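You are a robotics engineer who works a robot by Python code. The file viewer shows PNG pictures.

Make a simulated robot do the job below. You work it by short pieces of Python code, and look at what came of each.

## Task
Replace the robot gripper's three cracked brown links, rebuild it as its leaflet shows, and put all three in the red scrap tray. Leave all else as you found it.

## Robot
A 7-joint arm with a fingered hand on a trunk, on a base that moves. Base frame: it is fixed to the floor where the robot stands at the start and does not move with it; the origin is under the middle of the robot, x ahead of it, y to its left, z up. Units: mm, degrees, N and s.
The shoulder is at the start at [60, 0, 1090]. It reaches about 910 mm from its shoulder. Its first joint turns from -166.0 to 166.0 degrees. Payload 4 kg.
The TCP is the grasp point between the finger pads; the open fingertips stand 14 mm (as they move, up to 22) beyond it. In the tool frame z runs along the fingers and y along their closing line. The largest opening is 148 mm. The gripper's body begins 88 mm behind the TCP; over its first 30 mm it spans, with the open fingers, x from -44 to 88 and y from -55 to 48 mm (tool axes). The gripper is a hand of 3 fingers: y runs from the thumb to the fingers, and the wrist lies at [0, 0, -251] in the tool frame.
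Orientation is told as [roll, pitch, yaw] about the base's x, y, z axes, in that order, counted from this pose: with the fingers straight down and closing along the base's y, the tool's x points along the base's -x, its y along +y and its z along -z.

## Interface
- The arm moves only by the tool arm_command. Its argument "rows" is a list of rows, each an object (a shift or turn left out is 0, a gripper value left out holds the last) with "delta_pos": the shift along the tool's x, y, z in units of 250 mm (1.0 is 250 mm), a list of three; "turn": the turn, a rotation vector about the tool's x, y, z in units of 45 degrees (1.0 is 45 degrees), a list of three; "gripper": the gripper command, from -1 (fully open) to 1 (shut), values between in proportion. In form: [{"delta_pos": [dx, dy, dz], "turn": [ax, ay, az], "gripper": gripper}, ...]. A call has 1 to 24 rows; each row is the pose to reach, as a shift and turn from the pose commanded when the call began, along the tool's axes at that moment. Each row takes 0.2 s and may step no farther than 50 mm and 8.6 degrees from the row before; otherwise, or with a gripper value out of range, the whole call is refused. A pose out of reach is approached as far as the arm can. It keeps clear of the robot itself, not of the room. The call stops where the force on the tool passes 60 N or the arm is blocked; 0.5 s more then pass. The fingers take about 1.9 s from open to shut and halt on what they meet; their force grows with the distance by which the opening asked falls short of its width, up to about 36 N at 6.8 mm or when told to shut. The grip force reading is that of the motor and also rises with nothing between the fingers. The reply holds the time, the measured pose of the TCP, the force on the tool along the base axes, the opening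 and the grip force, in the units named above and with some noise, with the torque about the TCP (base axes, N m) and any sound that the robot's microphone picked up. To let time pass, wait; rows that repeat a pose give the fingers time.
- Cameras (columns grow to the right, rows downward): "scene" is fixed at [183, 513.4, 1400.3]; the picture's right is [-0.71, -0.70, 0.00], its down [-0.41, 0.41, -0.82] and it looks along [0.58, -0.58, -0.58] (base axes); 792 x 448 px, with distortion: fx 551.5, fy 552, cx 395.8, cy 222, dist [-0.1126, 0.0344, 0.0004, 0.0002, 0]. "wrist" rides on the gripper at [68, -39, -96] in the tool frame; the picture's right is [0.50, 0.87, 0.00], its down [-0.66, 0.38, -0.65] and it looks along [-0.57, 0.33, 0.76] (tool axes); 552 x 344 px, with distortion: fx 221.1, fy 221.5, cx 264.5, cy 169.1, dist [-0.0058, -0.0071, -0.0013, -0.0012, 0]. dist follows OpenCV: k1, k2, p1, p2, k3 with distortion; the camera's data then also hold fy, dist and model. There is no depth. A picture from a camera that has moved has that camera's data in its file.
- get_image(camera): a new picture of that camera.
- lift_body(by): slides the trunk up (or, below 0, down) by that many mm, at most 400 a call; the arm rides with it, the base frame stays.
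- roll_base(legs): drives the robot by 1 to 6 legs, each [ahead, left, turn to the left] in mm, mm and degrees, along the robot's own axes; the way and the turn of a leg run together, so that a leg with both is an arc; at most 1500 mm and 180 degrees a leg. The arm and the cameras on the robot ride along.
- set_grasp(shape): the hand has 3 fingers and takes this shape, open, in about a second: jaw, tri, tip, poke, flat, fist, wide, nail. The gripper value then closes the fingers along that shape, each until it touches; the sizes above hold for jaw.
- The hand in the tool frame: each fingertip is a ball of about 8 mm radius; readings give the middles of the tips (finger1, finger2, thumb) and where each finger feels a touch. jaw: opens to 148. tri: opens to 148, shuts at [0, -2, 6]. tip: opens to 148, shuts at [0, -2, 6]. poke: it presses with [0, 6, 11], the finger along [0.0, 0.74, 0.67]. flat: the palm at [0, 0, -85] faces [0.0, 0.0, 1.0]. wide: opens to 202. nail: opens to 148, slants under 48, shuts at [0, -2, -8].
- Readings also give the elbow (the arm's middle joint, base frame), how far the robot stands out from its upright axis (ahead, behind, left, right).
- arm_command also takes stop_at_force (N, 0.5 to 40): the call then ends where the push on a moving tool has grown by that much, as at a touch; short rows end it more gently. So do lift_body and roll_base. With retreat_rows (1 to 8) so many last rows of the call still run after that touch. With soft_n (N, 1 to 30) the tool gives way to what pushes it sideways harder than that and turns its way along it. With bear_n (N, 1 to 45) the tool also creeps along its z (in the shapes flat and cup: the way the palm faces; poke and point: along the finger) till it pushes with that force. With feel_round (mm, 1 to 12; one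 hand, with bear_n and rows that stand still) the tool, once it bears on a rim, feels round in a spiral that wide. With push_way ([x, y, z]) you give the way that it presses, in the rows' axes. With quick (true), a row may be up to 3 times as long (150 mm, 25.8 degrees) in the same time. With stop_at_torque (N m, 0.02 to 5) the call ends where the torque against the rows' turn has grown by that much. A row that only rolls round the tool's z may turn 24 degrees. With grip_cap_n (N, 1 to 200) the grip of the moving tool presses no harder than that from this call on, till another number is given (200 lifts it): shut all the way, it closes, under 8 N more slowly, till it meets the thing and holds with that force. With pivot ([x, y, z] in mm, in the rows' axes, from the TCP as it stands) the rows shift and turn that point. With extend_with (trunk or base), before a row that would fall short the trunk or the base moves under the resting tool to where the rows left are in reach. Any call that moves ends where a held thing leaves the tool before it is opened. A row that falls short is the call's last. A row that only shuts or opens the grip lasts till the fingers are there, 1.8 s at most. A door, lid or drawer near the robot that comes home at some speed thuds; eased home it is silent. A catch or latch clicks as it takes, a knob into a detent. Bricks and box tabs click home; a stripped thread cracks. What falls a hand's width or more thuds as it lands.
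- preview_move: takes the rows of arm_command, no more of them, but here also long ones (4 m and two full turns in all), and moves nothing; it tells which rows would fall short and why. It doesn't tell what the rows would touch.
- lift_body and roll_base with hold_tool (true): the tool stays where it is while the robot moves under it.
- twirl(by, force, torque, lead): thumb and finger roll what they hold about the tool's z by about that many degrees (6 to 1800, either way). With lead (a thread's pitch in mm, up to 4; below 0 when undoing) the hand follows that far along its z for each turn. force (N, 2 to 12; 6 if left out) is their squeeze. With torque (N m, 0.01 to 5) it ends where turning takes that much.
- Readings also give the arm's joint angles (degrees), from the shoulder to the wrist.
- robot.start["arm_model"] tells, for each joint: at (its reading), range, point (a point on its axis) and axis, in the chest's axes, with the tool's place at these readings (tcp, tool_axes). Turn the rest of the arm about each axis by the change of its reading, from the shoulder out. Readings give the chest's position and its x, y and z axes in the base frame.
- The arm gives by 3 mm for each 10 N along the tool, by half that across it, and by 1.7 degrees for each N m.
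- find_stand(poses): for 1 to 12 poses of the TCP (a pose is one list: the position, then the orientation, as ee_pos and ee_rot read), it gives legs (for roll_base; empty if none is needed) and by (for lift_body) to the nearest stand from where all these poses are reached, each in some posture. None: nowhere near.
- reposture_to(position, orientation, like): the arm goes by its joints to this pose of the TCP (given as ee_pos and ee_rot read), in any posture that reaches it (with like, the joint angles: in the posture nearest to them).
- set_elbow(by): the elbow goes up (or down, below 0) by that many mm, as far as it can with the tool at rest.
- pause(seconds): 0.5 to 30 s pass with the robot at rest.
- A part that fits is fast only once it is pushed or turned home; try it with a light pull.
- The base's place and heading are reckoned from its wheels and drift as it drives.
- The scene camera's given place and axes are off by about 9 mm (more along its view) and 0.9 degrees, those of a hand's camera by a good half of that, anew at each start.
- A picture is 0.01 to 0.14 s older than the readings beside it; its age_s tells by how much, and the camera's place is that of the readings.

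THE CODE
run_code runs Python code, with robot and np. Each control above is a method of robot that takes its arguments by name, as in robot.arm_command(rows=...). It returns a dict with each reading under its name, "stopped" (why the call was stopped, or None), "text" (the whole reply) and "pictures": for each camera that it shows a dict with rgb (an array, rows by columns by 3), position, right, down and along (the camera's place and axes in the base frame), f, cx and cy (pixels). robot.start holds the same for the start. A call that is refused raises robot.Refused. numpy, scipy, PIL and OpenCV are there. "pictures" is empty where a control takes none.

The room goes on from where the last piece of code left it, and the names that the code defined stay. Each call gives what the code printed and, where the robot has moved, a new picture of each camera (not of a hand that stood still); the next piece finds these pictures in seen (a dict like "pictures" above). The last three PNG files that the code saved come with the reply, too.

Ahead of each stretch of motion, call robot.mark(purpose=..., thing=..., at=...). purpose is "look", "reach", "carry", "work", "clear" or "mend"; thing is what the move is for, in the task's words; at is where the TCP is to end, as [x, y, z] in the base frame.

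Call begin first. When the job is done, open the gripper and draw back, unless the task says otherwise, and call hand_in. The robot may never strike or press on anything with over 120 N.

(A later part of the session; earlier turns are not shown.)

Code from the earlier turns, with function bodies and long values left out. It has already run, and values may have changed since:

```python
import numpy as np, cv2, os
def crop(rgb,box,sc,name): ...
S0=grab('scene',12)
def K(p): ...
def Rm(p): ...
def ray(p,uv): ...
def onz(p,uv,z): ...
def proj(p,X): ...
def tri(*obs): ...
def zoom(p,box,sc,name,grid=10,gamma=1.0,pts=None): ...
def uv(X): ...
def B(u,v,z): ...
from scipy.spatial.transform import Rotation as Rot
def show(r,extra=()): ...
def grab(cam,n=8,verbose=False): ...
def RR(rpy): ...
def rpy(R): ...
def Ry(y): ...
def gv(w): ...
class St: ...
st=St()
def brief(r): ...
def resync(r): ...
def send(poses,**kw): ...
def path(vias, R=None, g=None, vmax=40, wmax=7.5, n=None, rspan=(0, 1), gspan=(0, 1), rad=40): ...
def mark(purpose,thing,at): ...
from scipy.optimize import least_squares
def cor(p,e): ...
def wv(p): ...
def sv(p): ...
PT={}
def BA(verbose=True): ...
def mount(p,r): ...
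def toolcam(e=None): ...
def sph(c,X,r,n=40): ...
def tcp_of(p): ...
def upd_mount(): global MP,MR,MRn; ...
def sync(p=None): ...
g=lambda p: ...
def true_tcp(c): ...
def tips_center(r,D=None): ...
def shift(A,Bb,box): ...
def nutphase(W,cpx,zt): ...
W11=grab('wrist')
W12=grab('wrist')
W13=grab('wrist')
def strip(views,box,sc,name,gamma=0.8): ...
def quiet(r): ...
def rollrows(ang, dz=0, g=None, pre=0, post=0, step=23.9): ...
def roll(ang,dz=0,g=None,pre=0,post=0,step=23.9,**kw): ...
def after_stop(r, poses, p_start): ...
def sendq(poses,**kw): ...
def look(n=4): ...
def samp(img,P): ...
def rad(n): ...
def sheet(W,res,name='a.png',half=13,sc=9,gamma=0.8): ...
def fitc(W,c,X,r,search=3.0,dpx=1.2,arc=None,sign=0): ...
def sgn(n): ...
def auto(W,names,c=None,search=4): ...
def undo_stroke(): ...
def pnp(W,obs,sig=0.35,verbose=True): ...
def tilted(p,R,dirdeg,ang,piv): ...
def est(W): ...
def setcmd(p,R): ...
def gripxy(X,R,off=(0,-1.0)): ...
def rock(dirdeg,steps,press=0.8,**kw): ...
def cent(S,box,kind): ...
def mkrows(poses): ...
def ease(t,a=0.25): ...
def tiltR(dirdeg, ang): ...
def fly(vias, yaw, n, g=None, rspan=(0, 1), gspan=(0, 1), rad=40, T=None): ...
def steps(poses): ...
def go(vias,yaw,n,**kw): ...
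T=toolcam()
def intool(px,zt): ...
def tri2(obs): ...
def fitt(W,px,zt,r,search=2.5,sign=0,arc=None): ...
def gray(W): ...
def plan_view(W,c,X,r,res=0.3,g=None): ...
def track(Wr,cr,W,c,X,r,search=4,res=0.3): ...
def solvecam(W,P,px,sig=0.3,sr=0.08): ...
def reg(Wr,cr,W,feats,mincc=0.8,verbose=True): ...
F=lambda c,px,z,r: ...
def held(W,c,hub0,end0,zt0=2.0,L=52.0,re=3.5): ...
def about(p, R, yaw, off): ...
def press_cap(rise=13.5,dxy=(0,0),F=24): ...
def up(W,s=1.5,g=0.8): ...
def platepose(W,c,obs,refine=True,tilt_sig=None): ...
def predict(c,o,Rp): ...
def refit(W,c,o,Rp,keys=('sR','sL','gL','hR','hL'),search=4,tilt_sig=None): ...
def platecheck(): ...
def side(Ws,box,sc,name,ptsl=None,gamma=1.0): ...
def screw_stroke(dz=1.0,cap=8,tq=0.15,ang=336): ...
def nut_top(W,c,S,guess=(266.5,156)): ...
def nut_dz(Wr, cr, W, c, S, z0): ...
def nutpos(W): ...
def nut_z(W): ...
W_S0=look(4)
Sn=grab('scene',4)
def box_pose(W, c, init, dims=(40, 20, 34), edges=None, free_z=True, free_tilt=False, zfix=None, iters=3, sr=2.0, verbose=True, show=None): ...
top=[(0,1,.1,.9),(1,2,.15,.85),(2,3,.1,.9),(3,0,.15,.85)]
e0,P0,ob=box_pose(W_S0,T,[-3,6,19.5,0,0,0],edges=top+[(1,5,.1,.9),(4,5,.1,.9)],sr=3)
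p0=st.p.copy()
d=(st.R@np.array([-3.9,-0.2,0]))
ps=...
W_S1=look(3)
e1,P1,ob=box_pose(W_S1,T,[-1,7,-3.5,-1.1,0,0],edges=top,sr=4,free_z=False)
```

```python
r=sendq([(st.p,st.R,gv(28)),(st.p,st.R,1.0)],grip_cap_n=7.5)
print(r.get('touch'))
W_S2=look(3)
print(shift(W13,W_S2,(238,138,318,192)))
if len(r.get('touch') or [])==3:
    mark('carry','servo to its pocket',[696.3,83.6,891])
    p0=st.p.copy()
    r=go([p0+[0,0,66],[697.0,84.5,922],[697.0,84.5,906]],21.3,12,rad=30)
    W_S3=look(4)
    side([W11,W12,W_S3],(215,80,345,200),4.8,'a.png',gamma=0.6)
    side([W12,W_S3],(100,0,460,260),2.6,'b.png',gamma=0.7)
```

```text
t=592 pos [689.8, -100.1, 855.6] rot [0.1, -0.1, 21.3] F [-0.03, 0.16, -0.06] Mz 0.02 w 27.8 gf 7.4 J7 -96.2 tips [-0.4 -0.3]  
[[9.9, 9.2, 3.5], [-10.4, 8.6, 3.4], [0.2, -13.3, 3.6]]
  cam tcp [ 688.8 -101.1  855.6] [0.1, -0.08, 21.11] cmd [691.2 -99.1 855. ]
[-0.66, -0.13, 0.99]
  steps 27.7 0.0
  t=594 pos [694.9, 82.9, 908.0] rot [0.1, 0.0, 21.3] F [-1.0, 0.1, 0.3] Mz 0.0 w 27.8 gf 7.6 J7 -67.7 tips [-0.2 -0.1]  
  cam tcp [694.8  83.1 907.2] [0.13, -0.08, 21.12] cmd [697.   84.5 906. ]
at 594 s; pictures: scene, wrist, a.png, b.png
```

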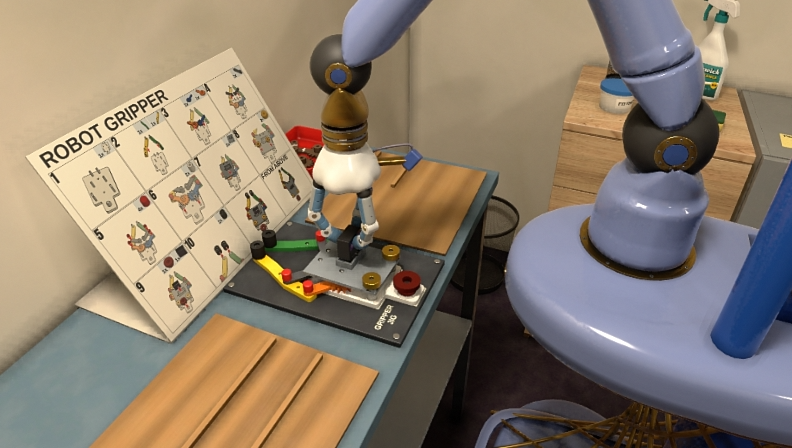

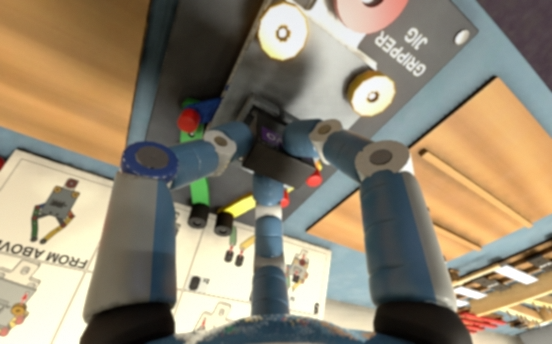

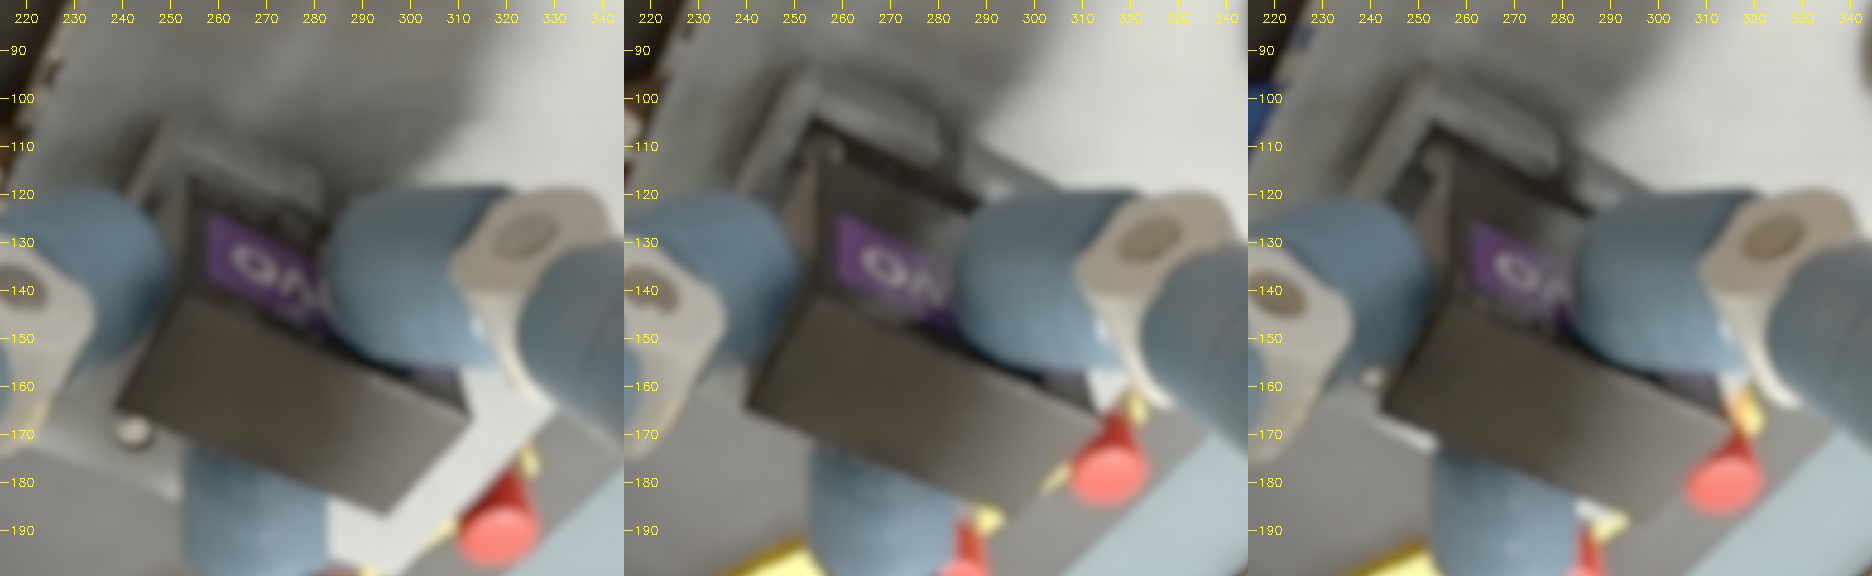

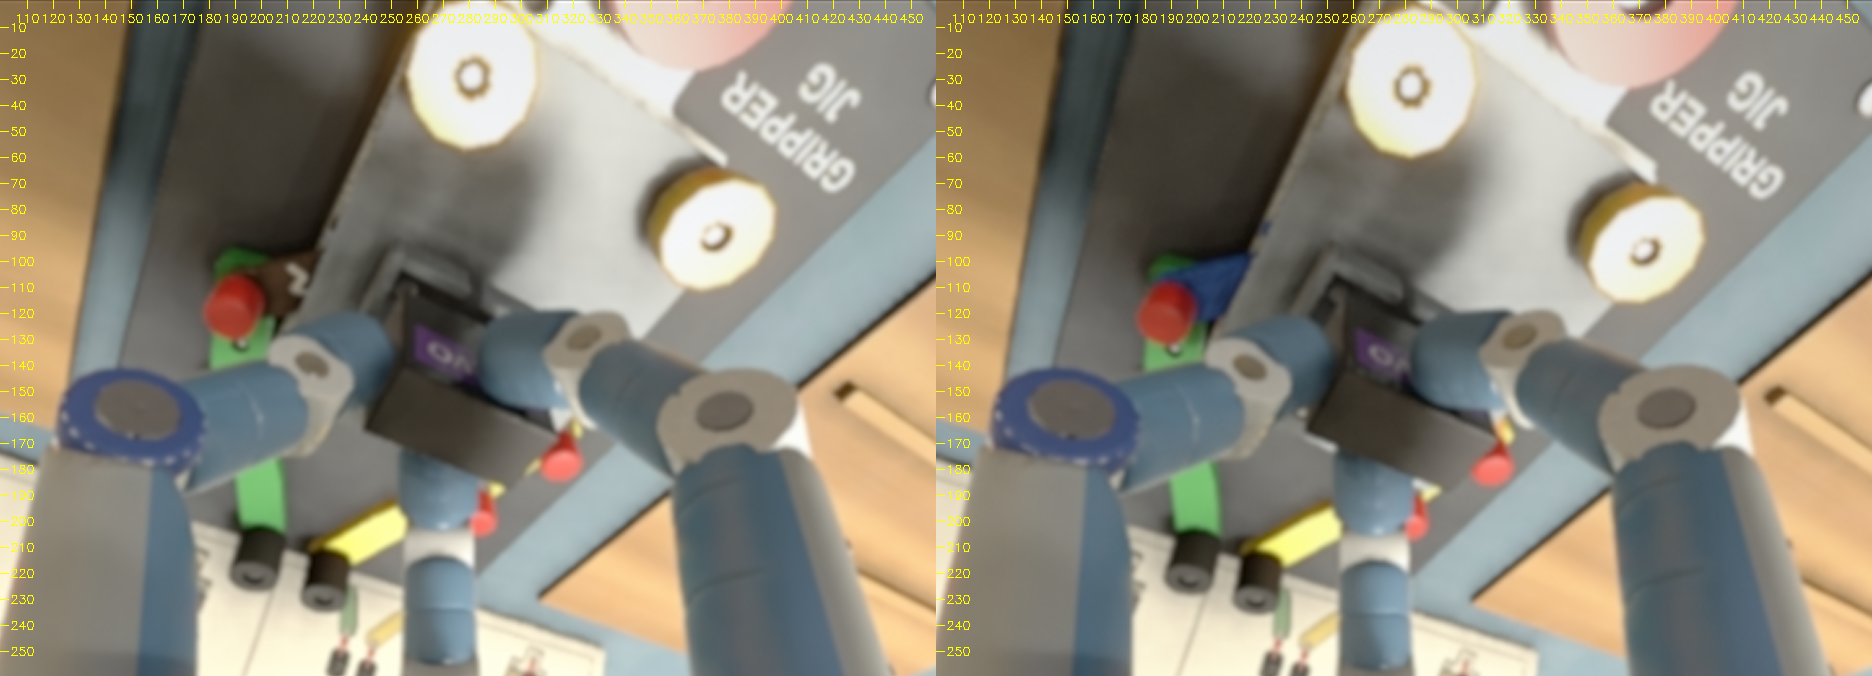

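```python
def solvecam2(W,P,px,sig=0.3,sr=(0.08,0.08,3),sp=(3,3,1.0)):
    c0=wv(W)
    def mk(e):
        q=dict(c0); Rw=Rot.from_rotvec(np.radians(e[:3])).as_matrix(); q['position']=c0['position']+e[3:]; q['right'],q['down'],q['along']=Rm(c0)@Rw.T; return q
    s=least_squares(lambda e: np.r_[((proj(mk(e),P)-px)/sig).ravel(),e[:3]/np.array(sr),e[3:]/np.array(sp)],np.zeros(6),loss='soft_l1')
    return mk(s.x)
def reg2(Wr,cr,W,feats,mincc=0.8,c=None):
    c=wv(W) if c is None else c
    for it in range(3):
        P=[];px=[];nm=[]
        for k,(X,r) in feats.items():
            q,cc=track(Wr,cr,W,c,X,r,search=5 if it==0 else 2)
            if cc>mincc: P.append(X);px.append(q);nm.append((k,round(cc,2)))
        c=solvecam2(W,np.array(P),np.array(px))
    t,Rr=true_tcp(c); print('  reg2',[(k,cc,np.round(e,1).tolist()) for (k,cc),e in zip(nm,proj(c,np.array(P))-np.array(px))],'tcp',t.round(2).tolist(),rpy(Rr).round(2).tolist())
    return c
c12=wv(W12); print(true_tcp(c12)[0],rpy(true_tcp(c12)[1]))
feP={'nutR':F(c12,(281,29.5),875.5,6),'nutL':F(c12,(374.5,89.5),875.5,6),'colC':F(c12,(253,102),869.6,4),'notch':F(c12,(281,110),867,4),'plC':F(c12,(378,62),858,4)}
cS3=reg2(W12,c12,W_S3,feP)
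c11=reg2(W12,c12,W11,feP,mincc=0.7)
side([W11,W12,W_S3],(232,88,302,148),9,'a.png',gamma=0.5)
side([W11,W12,W_S3],(232,130,322,195),7,'b.png',gamma=0.5)
```

```text
[697.6  84.8 907.9] [ 0.2 -0.1 21.1]
  reg2 [('nutR', 0.97, [0.0, 0.0]), ('nutL', 0.99, [-0.4, -0.1]), ('colC', 0.98, [-0.3, -0.1]), ('notch', 0.92, [0.2, 0.3]), ('plC', 0.92, [0.4, -0.0])] tcp [695.64, 84.44, 908.55] [0.13, -0.08, 23.1]
  reg2 [('nutR', 0.99, [0.2, -0.2]), ('nutL', 0.99, [-0.8, -0.7]), ('colC', 0.91, [-0.4, 0.3]), ('notch', 0.9, [0.2, 0.5]), ('plC', 0.97, [0.2, 0.1])] tcp [697.3, 84.23, 893.71] [-0.01, -0.17, 21.1]
at 594 s; pictures: a.png, b.png
```

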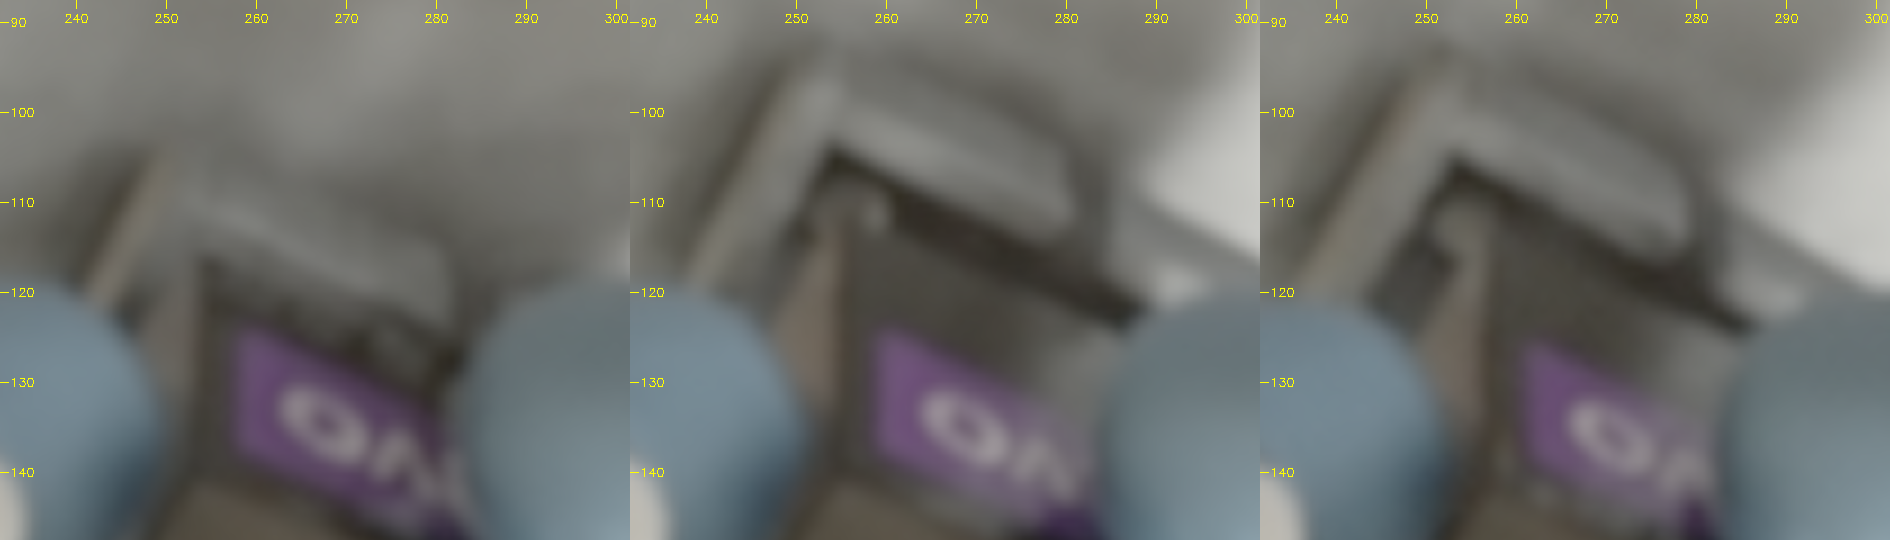

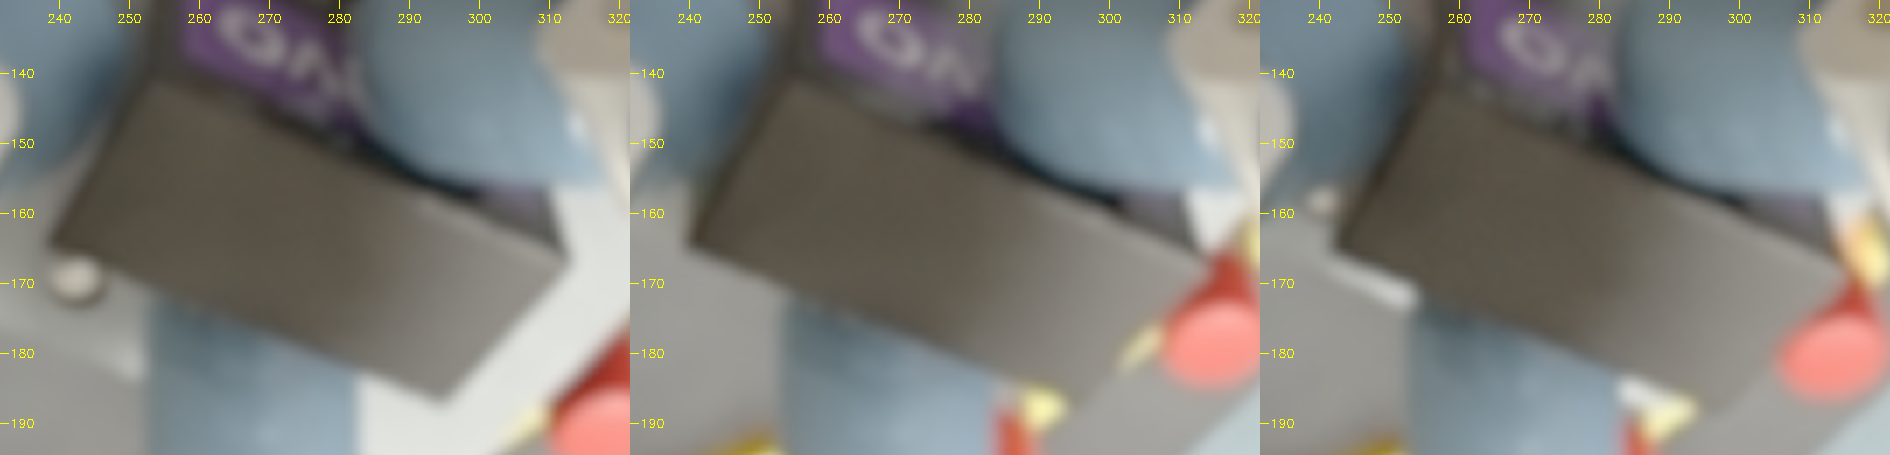

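```python
ed=[(0,1,.05,.4),(0,1,.75,.92),(1,2,.1,.85),(2,3,.05,.25),(2,3,.45,.9),(3,0,.1,.85)]
res={}
for nm,W_,c_,x0,y0 in (('W11',W11,c11,-1.2,5.3),('W12',W12,c12,-1,5.7),('S2',W_S2,None,-1.2,7),('S3',W_S3,cS3,-1,7.3)):
    e_=ed if nm in('W11','S2') else [(0,1,.05,.4),(0,1,.75,.92),(1,2,.05,.25),(2,3,.05,.25),(2,3,.45,.9),(3,0,.1,.85)]
    e,P,ob=box_pose(W_,T,[x0,y0,-4.2,-0.5,0,0],dims=(38.8,19.1,33.5),edges=e_,sr=2,free_z=False)
    res[nm]=(e,P,ob)
    if c_ is not None:
        t,Rr=true_tcp(c_); print(nm,'top centre',(t+Rr@e[:3]).round(2).tolist(),'bottom centre',(t+Rr@(e[:3]+[0,0,34])).round(2).tolist(),'yaw',round(rpy(Rr)[2]-e[3],2))
print(shift(W11,W_S3,(256,122,280,144)),shift(W11,W12,(256,122,280,144)),shift(W_S2,W_S3,(256,122,280,144)))
for nm,c_,px in (('W12',c12,(253.4,103.7)),('S3',cS3,(252.6,104.6))):
    X=onz(c_,px,869.6); a=np.radians(21.7); print(nm,X.round(2).tolist(),'centre',(X[:2]+10.7*np.array([np.cos(a),np.sin(a)])+20.65*np.array([-np.sin(a),np.cos(a)])).round(2).tolist())
side([W11,W_S2,W_S3],(232,100,322,195),7,'a.png',gamma=0.5,ptsl=[list(proj(T,res[k][1]))+res[k][2] for k in ('W11','S2','S3')])
```

```text
box [-1.02, 5.61, -4.21, -1.66, -0.0, -0.0] n 54 rms 0.56
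W11 top centre [696.22, 89.83, 897.92] bottom centre [696.32, 89.86, 863.92] yaw 22.76
  box [-0.84, 6.7, -4.21, -1.15, -0.0, -0.0] n 49 rms 0.45
W12 top centre [695.97, 91.31, 912.15] bottom centre [695.99, 91.42, 878.15] yaw 22.23
  box [-1.29, 7.52, -4.21, -1.08, -0.0, -0.0] n 53 rms 0.63
  box [-0.86, 8.1, -4.21, -0.53, -0.0, -0.0] n 42 rms 0.53
S3 top centre [693.25, 92.23, 912.78] bottom centre [693.27, 92.32, 878.78] yaw 23.63
[3.39, 1.58, 0.7] [1.31, 0.48, 0.83] [-0.55, -0.56, 0.82]
W12 [695.65, 67.11, 869.6] centre [697.96, 90.25]
S3 [695.35, 67.09, 869.6] centre [697.66, 90.24]
at 594 s; pictures: a.png
```

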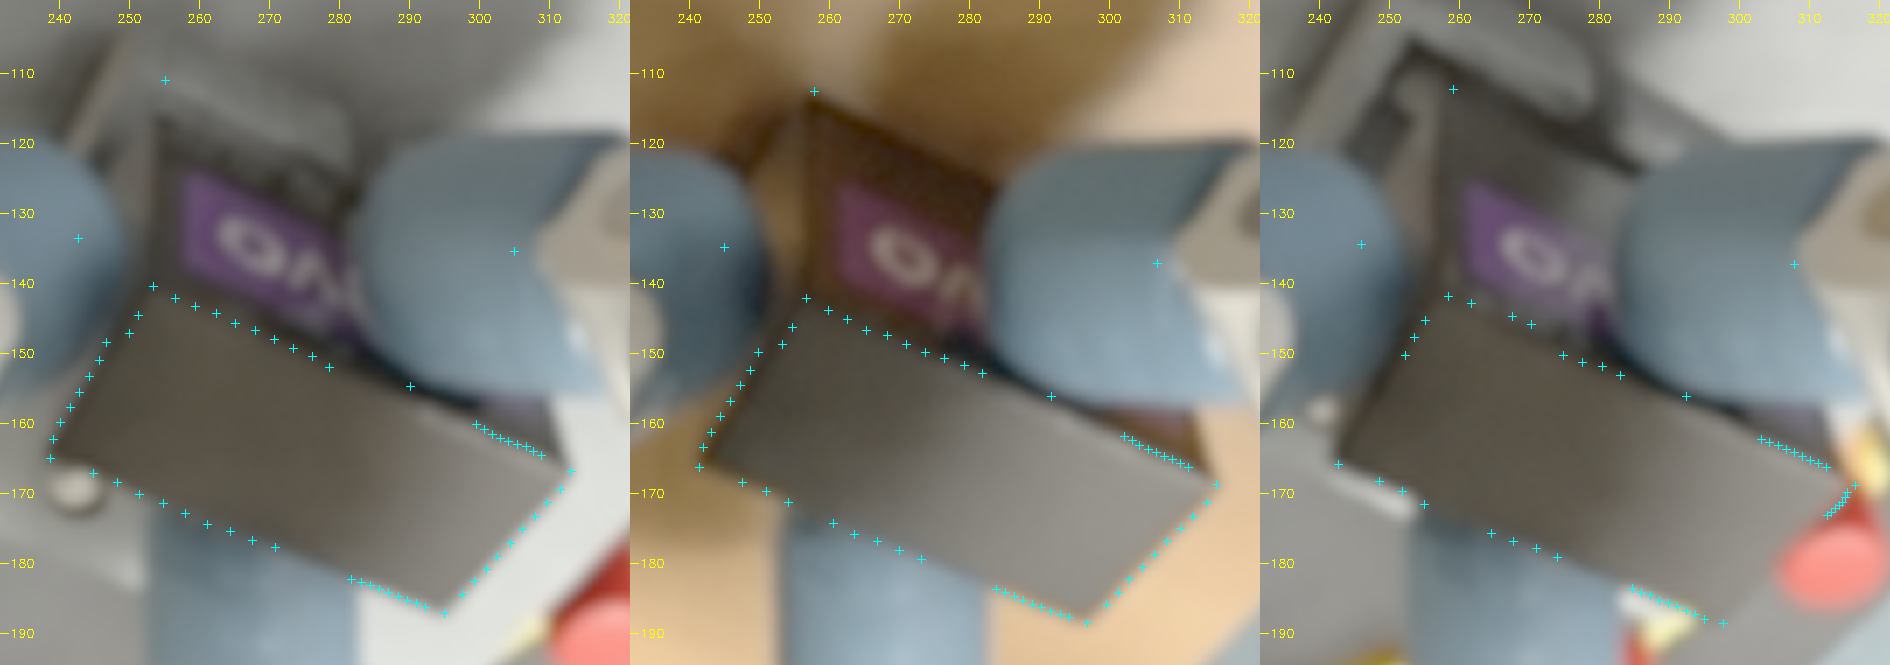

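```python
feJ={'txt1':F(c12,(392,52),832,12),'txt2':F(c12,(420,33),832,9),'txt3':F(c12,(418,63),832,10),'scr':F(c12,(466,33),832,8),'rail':F(c12,(424,151),830,9),'brdL':F(c12,(308,228),826,12),'brdL2':F(c12,(497,75),826,10),'brdR':F(c12,(125,176),826,10)}
print(proj(c12,PT['scr_nl']),proj(c12,PT['bL_nr']),proj(c12,PT['bL_fr']),proj(c12,PT['bR_fl']))
feJ['scr']=(np.array(PT['scr_nl']),8); feJ['brdL2']=(np.array(PT['bL_nr']),10); feJ.pop('brdR')
feA=dict(feJ); feA.update({'nutR':F(c12,(281,29.5),875.5,15),'nutL':F(c12,(374.5,89.5),875.5,15),'capR':F(c12,(189,119),857.7,9),'padR':F(c12,(197,220),860.5,11),'padL':F(c12,(226,228),860.5,11)})
c11b=reg(W12,c12,W11,feA,mincc=0.8)
cS3b=reg(W12,c12,W_S3,feJ,mincc=0.8)
for k,(X,rr) in {**feP,'nutR':F(c12,(281,29.5),875.5,15),'nutL':F(c12,(374.5,89.5),875.5,15)}.items():
    q,cc=track(W12,c12,W_S3,cS3b,X,rr,search=4); q1,cc1=track(W12,c12,W11,c11b,X,rr,search=4); print(k,X.round(1),(onz(cS3b,q,X[2])-X).round(2),round(cc,2),'| W11',(onz(c11b,q1,X[2])-X).round(2),round(cc1,2))
t,Rr=true_tcp(c11b); print('W11 servo',t+Rr@res['W11'][0][:3],rpy(Rr))
t,Rr=true_tcp(c12); print('W12 servo',t+Rr@res['W12'][0][:3],rpy(Rr))
t,Rr=true_tcp(cS3b); print('S3 servo',t+Rr@np.array([-1,7.6,-4.2]),rpy(Rr))
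```

```text
[[466.1  31.1]] [[501.2  70.9]] [[307.1 229.3]] [[121.8 164.5]]
  reg [('txt1', 0.91, [-0.2, -0.5]), ('txt2', 1.0, [0.0, 0.1]), ('txt3', 0.99, [0.0, 0.1]), ('scr', 0.99, [0.1, 0.0]), ('rail', 0.99, [-0.1, 0.1]), ('brdL', 1.0, [-0.3, 0.2]), ('brdL2', 1.0, [0.1, 0.2]), ('nutR', 0.95, [-0.1, -0.3]), ('nutL', 0.99, [-0.0, 0.1]), ('capR', 0.92, [0.2, 1.3]), ('padR', 1.0, [0.1, -0.3]), ('padL', 1.0, [0.1, -0.2])] tcp [697.27, 84.59, 892.14]
  reg [('txt1', 0.86, [-0.3, -0.4]), ('txt2', 1.0, [0.0, 0.1]), ('txt3', 1.0, [0.0, 0.1]), ('scr', 1.0, [0.1, -0.1]), ('rail', 0.99, [0.2, 0.1]), ('brdL', 1.0, [0.0, -0.1]), ('brdL2', 1.0, [-0.1, 0.2])] tcp [695.41, 84.0, 908.02]
nutR [655.9  43.4 875.5] [-1.6  0.8  0. ] 0.93 | W11 [0.1 0.1 0. ] 0.95
nutL [629.6 105.2 875.5] [0.4 1.7 0. ] 0.99 | W11 [-0. -0.  0.] 0.99
colC [695.1  66.  869.6] [-1.1 -0.4  0. ] 0.98 | W11 [-0.9 -0.1  0. ] 0.91
notch [684.6  83.6 867. ] [-0.6 -0.8  0. ] 0.92 | W11 [-0.7 -0.8  0. ] 0.9
plC [618.5 100.1 858. ] [0.6 1.9 0. ] 0.92 | W11 [ 0.3 -0.6  0. ] 0.97
W11 servo [696.2  90.2 896.4] [ 0.1 -0.1 21.1]
W12 servo [696.   91.3 912.2] [ 0.2 -0.1 21.1]
S3 servo [693.6  91.4 912.2] [ 0.2 -0.1 21.1]
at 594 s; pictures: none, as the robot has not moved
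```

```python
print(st.p,st.yaw,st.r['time_s'])
SERVO_T=np.array([696.3,89.5])
p0=st.p.copy(); d=np.array([2.5,-1.9,0])
ps=[(p0+d*f+[0,0,-z],Ry(21.3-1.4*f),None) for f,z in ((0.6,1.5),(1,3.7),(1,5.2))]
r=sendq(ps); st.yaw=19.9
W_S4=look(4)
def servo_now(W):
    c=reg(W12,c12,W,feJ,mincc=0.8); t,Rr=true_tcp(c); X=t+Rr@np.array([-1,7.6,-4.2]); print('servo top',X.round(2).tolist(),'to go',(SERVO_T-X[:2]).round(2).tolist(),rpy(Rr).round(2).tolist(),'in hand',shift(W_S3,W,(258,122,280,150))); return c,X
cS4,X=servo_now(W_S4)
side([W11,W_S3,W_S4],(232,88,302,148),9,'a.png',gamma=0.5)
```

```text
[697.   84.5 906. ] 21.3 594.5
  t=596 pos [698.3, 81.3, 902.9] rot [0.1, -0.1, 19.9] F [0.3, -0.2, -0.3] Mz -0.02 w 27.4 gf 7.6 J7 -66.8 tips [ 0.5 -0.2]  
  cam tcp [697.5  81.1 902.3] [0.07, 0.0, 19.89] cmd [699.5  82.6 900.8]
  reg [('txt1', 0.83, [-0.2, -0.5]), ('txt2', 1.0, [0.0, 0.1]), ('txt3', 1.0, [0.0, 0.1]), ('scr', 1.0, [0.1, -0.0]), ('rail', 1.0, [0.0, 0.1]), ('brdL', 1.0, [0.0, -0.1]), ('brdL2', 1.0, [-0.0, 0.3])] tcp [698.77, 82.73, 903.35]
servo top [697.13, 90.21, 907.56] to go [-0.83, -0.71] [0.1, 0.01, 19.85] in hand [0.37, 0.59, 0.94]
at 595 s; pictures: scene, wrist, a.png
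```

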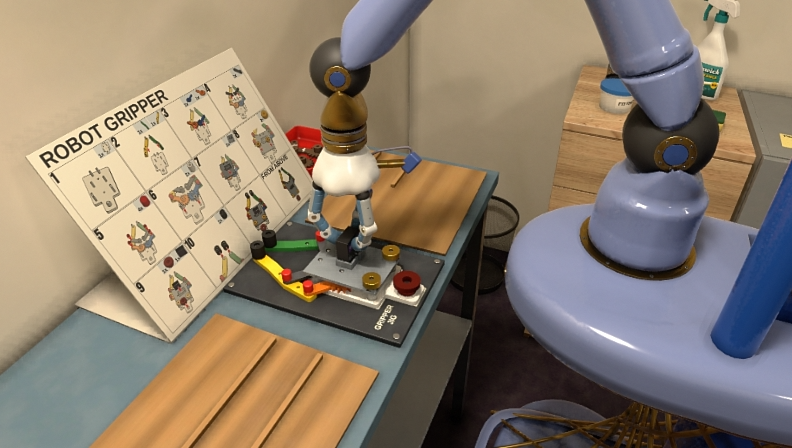

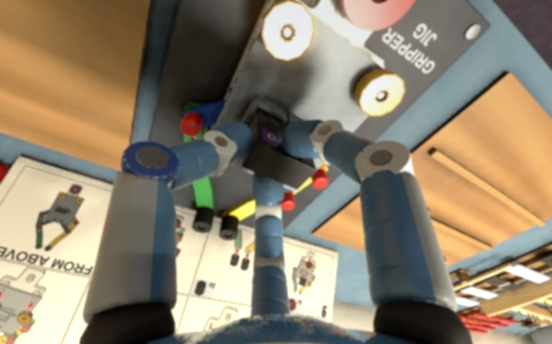

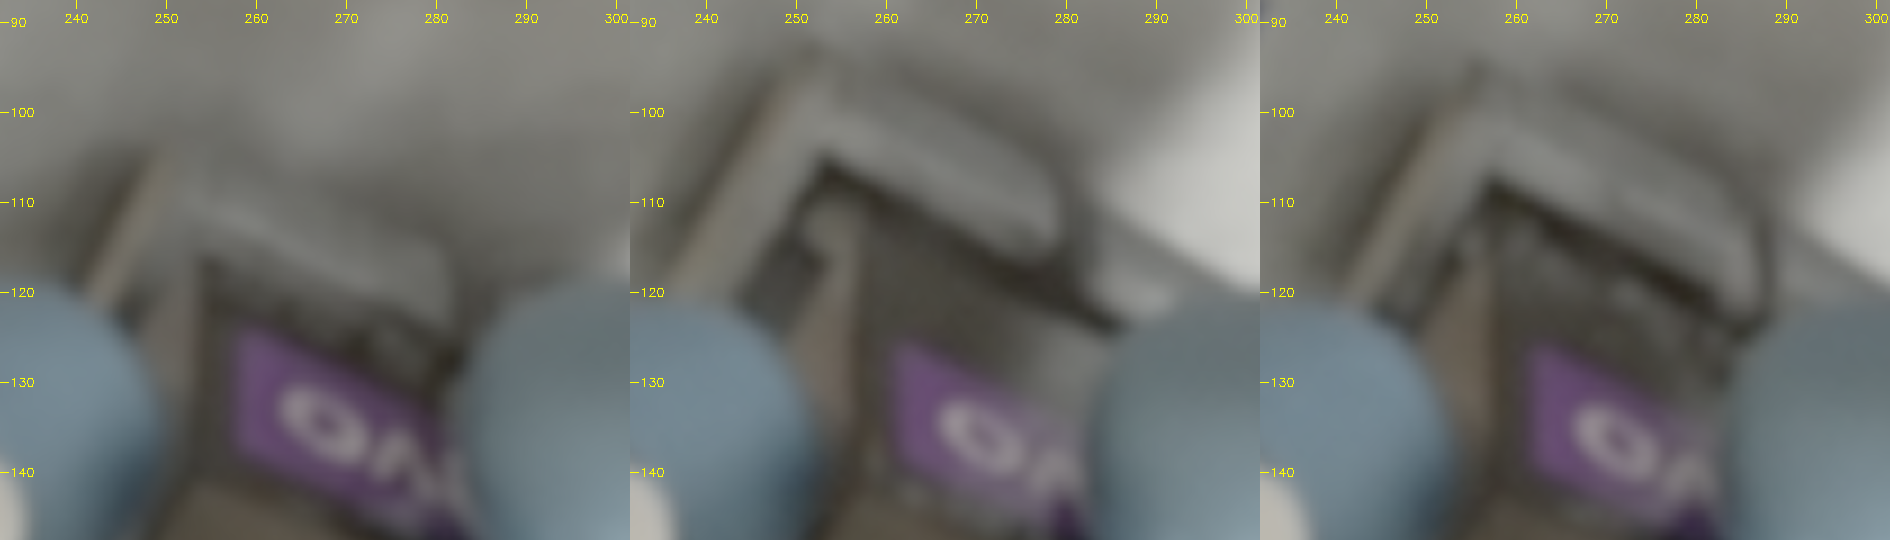

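```python
p0=st.p.copy(); d=np.array([-0.8,-0.7,0])
ps=[(p0+d+[0,0,-z],st.R,None) for z in (0.8,2,3.3,4.8,6.5,8.3,10,11.5,13,14)]
r=sendq(ps,stop_at_force=4)
W_S5=look(4)
cS5,X=servo_now(W_S5)
side([W11,W_S4,W_S5],(232,88,302,148),9,'a.png',gamma=0.5)
Sn=grab('scene',4)
side([S0,Sn],(315,215,395,285),10,'c.png',gamma=0.7)
```

```text
t=597 pos [697.6, 81.4, 900.4] rot [0.1, -0.1, 19.9] F [0.7, -0.1, 1.0] Mz 0.02 w 27.5 gf 7.5 J7 -66.7 tips [-0.4 -0.7]  stopped in row 4: the force on the tool changed by as much as was asked; the commanded pose now lies on the ro
  cam tcp [697.8  82.2 901.3] [0.09, -0.05, 19.82] cmd [698.7  81.9 900. ]
  reg [('txt2', 1.0, [-0.0, -0.0]), ('txt3', 1.0, [-0.0, 0.0]), ('scr', 1.0, [-0.0, -0.1]), ('rail', 1.0, [0.1, -0.0]), ('brdL', 1.0, [0.0, -0.0]), ('brdL2', 1.0, [0.0, 0.2])] tcp [697.78, 82.6, 901.7]
servo top [696.14, 90.08, 905.92] to go [0.16, -0.58] [0.11, -0.05, 19.82] in hand [0.18, 0.83, 0.92]
at 597 s; pictures: scene, wrist, a.png, c.png
```

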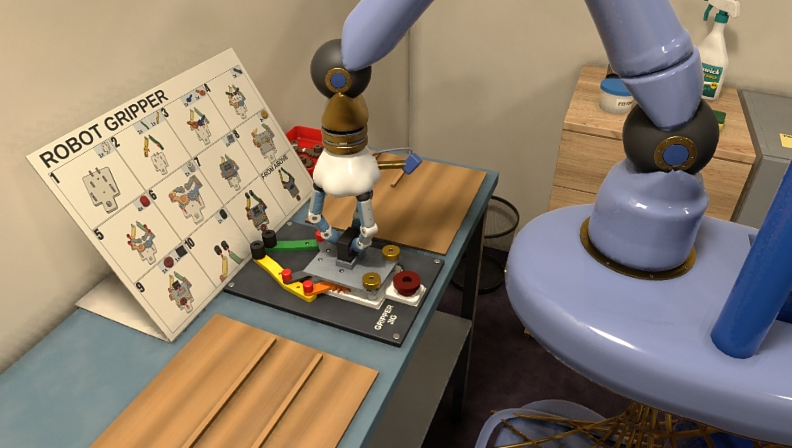

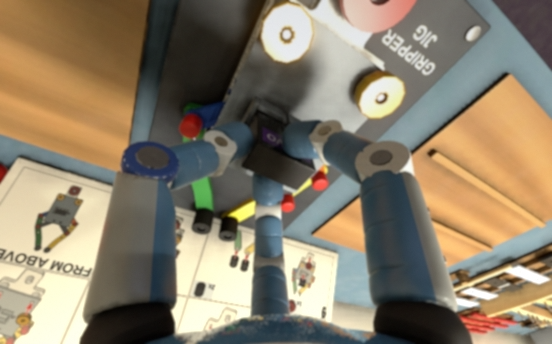

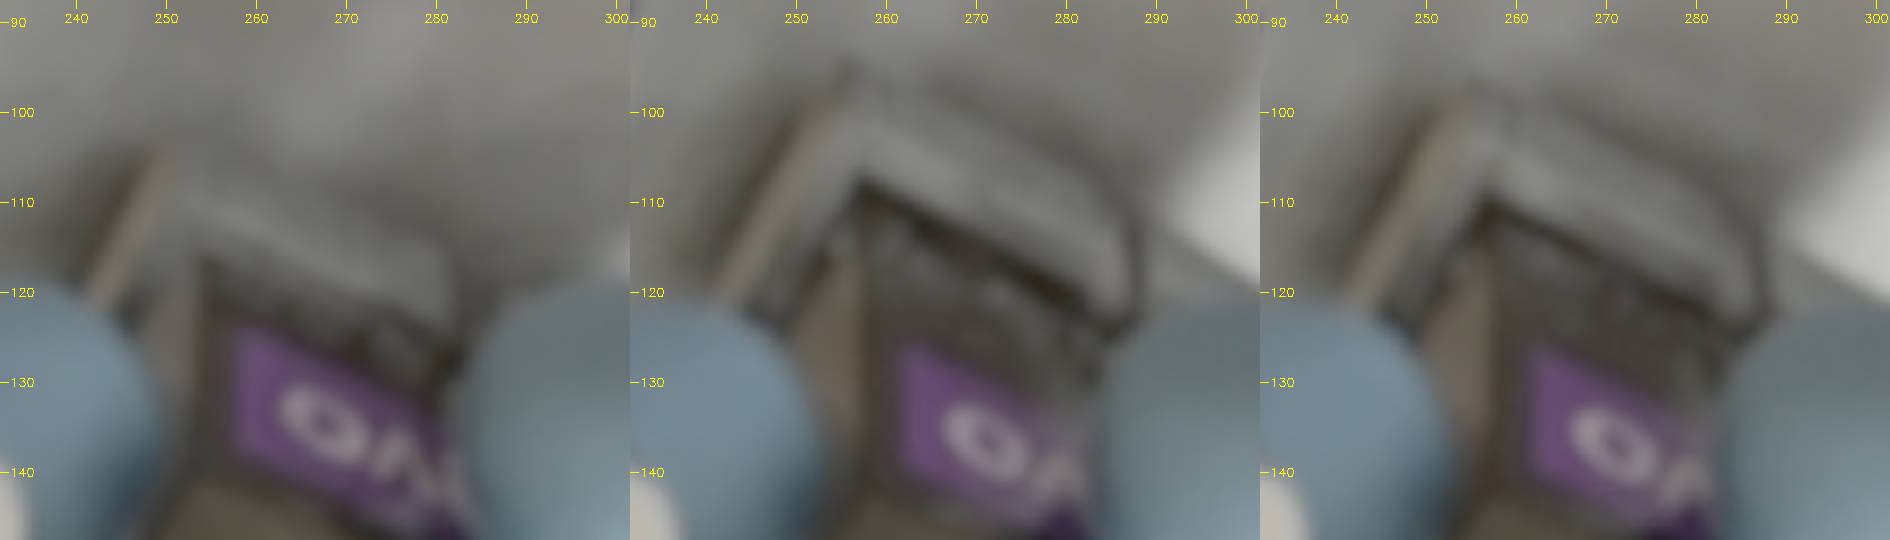

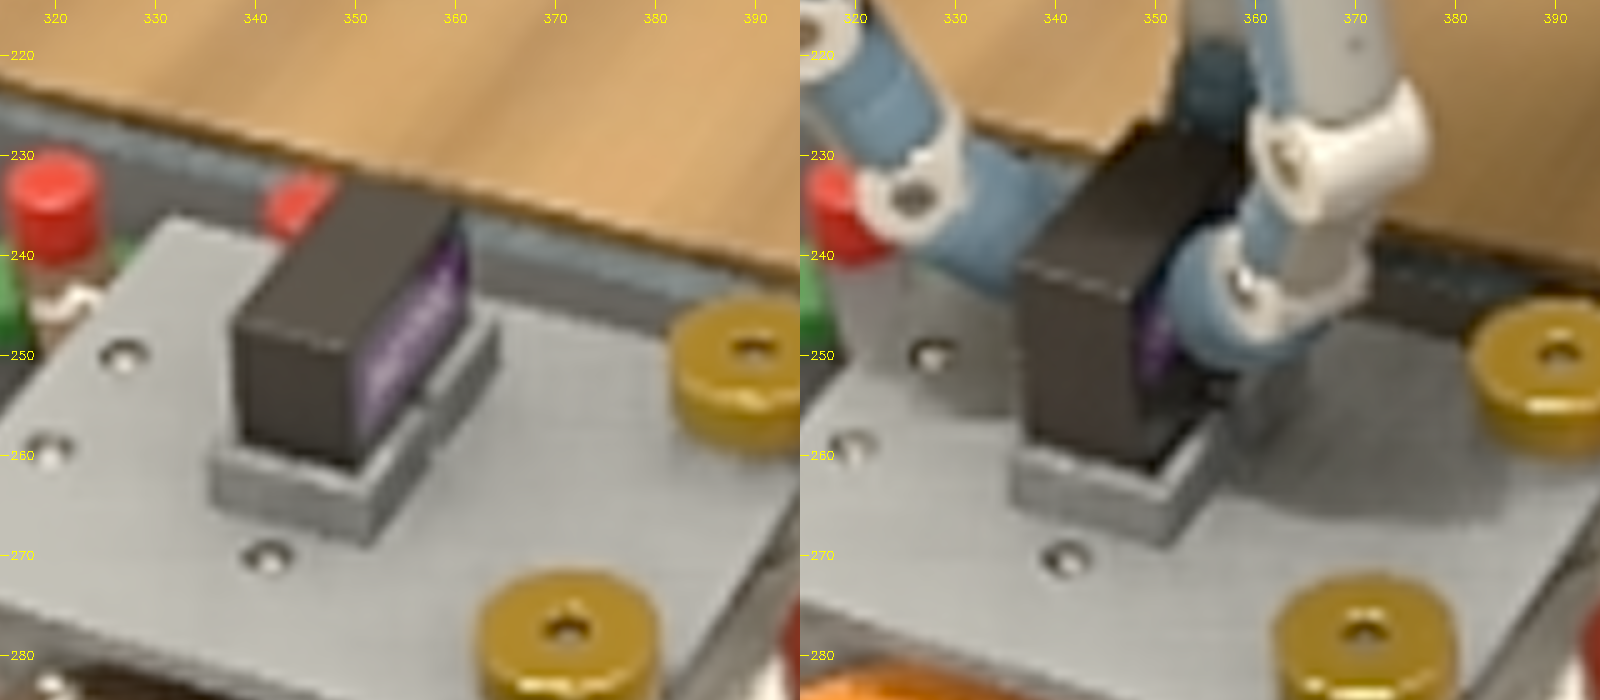

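```python
mark('carry','servo into its pocket',[696.8,80.5,891])
p0=st.p.copy(); d=np.array([-0.9,-1.3,0])
ps=[(p0+d*0.6+[0,0,0.9],st.R,None),(p0+d+[0,0,0.6],st.R,None)]+[(p0+d+[0,0,-z],st.R,None) for z in (0.5,1.8,3.3,5,6.7,8.4,10,11.3)]
r=sendq(ps,stop_at_force=4)
W_S6=look(4)
cS6,X=servo_now(W_S6)
side([W11,W_S5,W_S6],(232,88,302,148),9,'a.png',gamma=0.5)
Sn=grab('scene',4)
side([S0,Sn],(315,215,395,285),10,'c.png',gamma=0.7)
```

```text
t=600 pos [697.5, 79.6, 890.1] rot [0.1, -0.1, 19.9] F [-0.5, -2.0, -0.6] Mz -0.01 w 26.3 gf 7.3 J7 -66.4 tips [-0.2 -0.9] snap stopped in row 10: the force on the tool changed by as much as was asked; the commanded pose now lies on the r
  cam tcp [696.6  79.9 889.7] [0.02, 0.02, 19.88] cmd [697.8  80.6 890.1]
  reg [('txt2', 1.0, [0.1, 0.0]), ('txt3', 1.0, [0.1, -0.0]), ('scr', 0.99, [-0.1, 0.0]), ('rail', 0.99, [0.0, -0.2]), ('brdL', 0.99, [-0.2, 0.1]), ('brdL2', 1.0, [0.0, 0.2])] tcp [697.32, 80.6, 891.96]
servo top [695.69, 88.08, 896.16] to go [0.61, 1.42] [0.03, 0.01, 19.83] in hand [0.36, 0.81, 0.74]
at 600 s; pictures: scene, wrist, a.png, c.png
```

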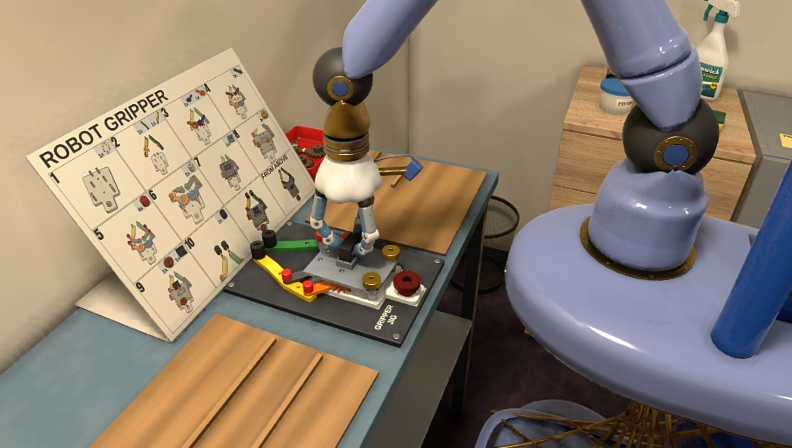

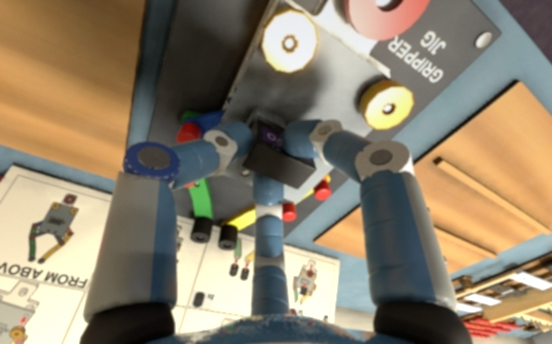

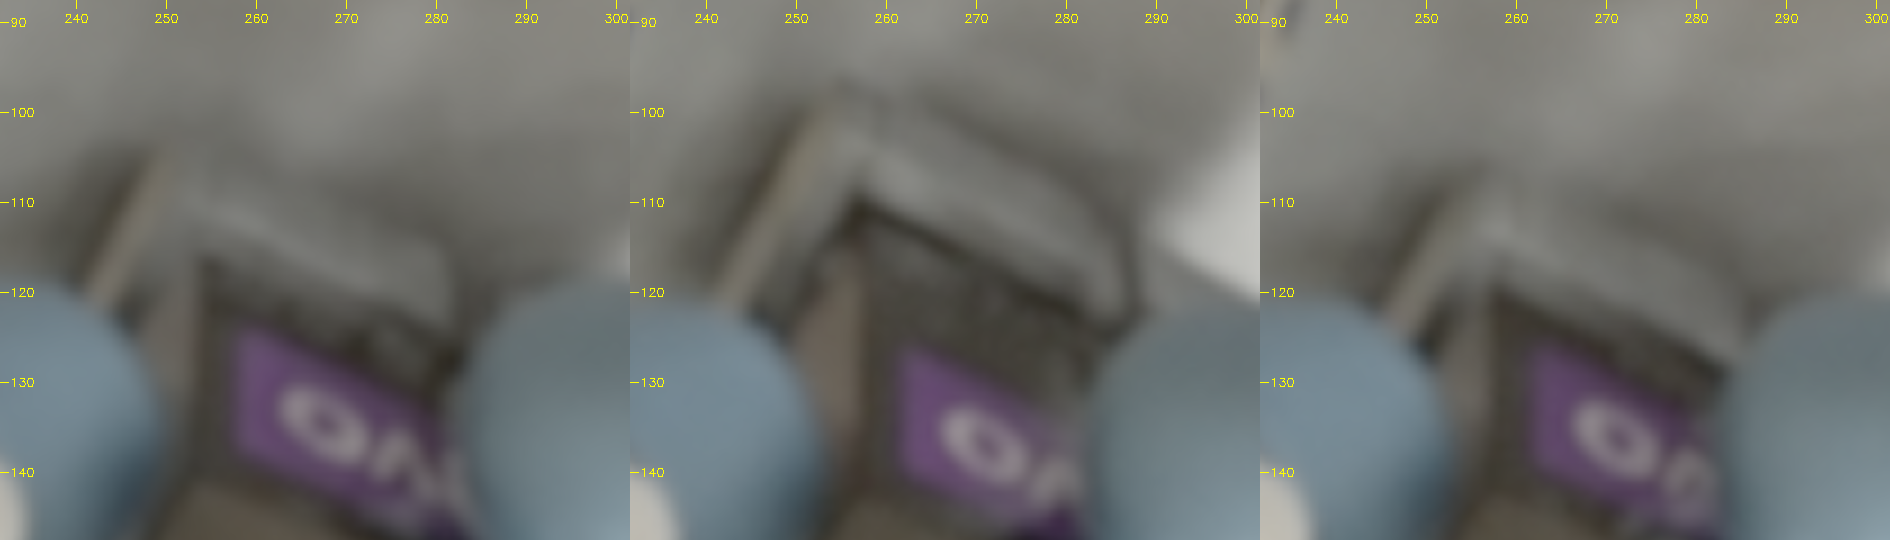

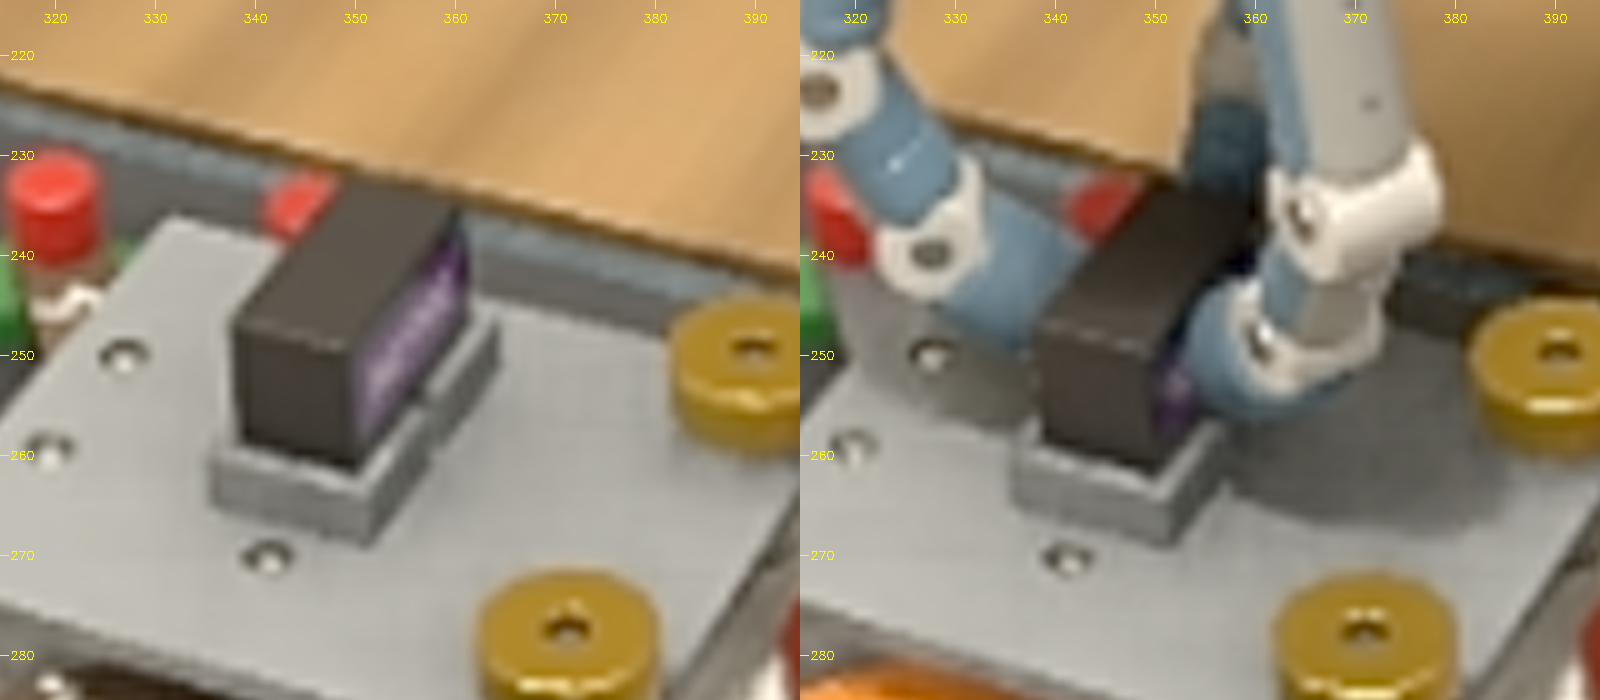

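```python
mark('work','check the servo with a light pull',[697.3,80,891])
p0=st.p.copy()
r=sendq([(p0+[0,0,z],st.R,None) for z in (0.5,1.0,1.5,2.0)],stop_at_force=2)
print(r['text'])
W_S7=look(4)
cS7,X=servo_now(W_S7)
Sn2=grab('scene',4)
print(shift(Sn,Sn2,(337,243,350,257)),shift(Sn,Sn2,(334,258,354,274)))
side([Sn,Sn2],(315,215,395,285),10,'c.png',gamma=0.7)
```

```text
t=601 pos [697.6, 79.8, 890.2] rot [0.1, -0.1, 20.0] F [-0.3, -1.2, -1.1] Mz 0.01 w 25.9 gf 7.0 J7 -66.4 tips [-0.2 -0.9]  stopped in row 4: the force on the tool changed by as much as was asked; the commanded pose now lies on the ro
time_s: 601.0
ee_pos: [697.6, 79.8, 890.2]
ee_rot: [0.1, -0.1, 20.0]
wrist_force: [-0.3, -1.2, -1.1]
moment: [0.03, -0.01, 0.01]
gripper_width: 25.9
gripper_force: 7.0
shape: tip
fingertips: [[15.4, 9.5, 4.2], [-16.2, 8.9, 4.7], [0.0, -19.7, 4.4]]
touch: [[9.8, 9.4, 4.6], [-10.6, 9.1, 4.8], [-0.2, -11.6, 5.1]]
joint angles: [-7.7, 26.2, 10.4, 116.3, -7.3, 38.0, -66.4]
elbow: [525.6, -74.4, 1372.9]
joints allow a turn about the tool's z of: [300.0, -150.0]
trunk travel left (down, up): [-523.0, 67.0]
robot x, y, heading: [314.6, -184.7, 20.6]
stands out: [508.0, 351.0, 329.0, 318.0]
chest position: [315.5, -187.2, 1088.6]
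chest axes: [[0.9361, 0.3517, -0.0001], [-0.3517, 0.9361, 0.0], [0.0001, 0.0001, 1.0]]
stopped in row 4: the force on the tool changed by as much as was asked; the commanded pose now lies on the row's line, as far along as the tool got
  cam tcp [696.6  80.2 889.8] [0.02, -0.0, 19.91] cmd [697.8  80.6 890.2]
  reg [('txt2', 1.0, [0.0, 0.0]), ('txt3', 1.0, [0.0, -0.0]), ('scr', 1.0, [-0.0, -0.0]), ('rail', 0.99, [0.0, -0.1]), ('brdL', 0.99, [-0.1, 0.0]), ('brdL2', 1.0, [0.0, 0.2])] tcp [697.33, 80.98, 891.9]
servo top [695.68, 88.47, 896.11] to go [0.62, 1.03] [0.04, -0.01, 19.87] in hand [0.52, 0.83, 0.72]
[-0.22, 0.07, 0.99] [-0.13, 0.17, 0.99]
at 601 s; pictures: scene, wrist, c.png
```

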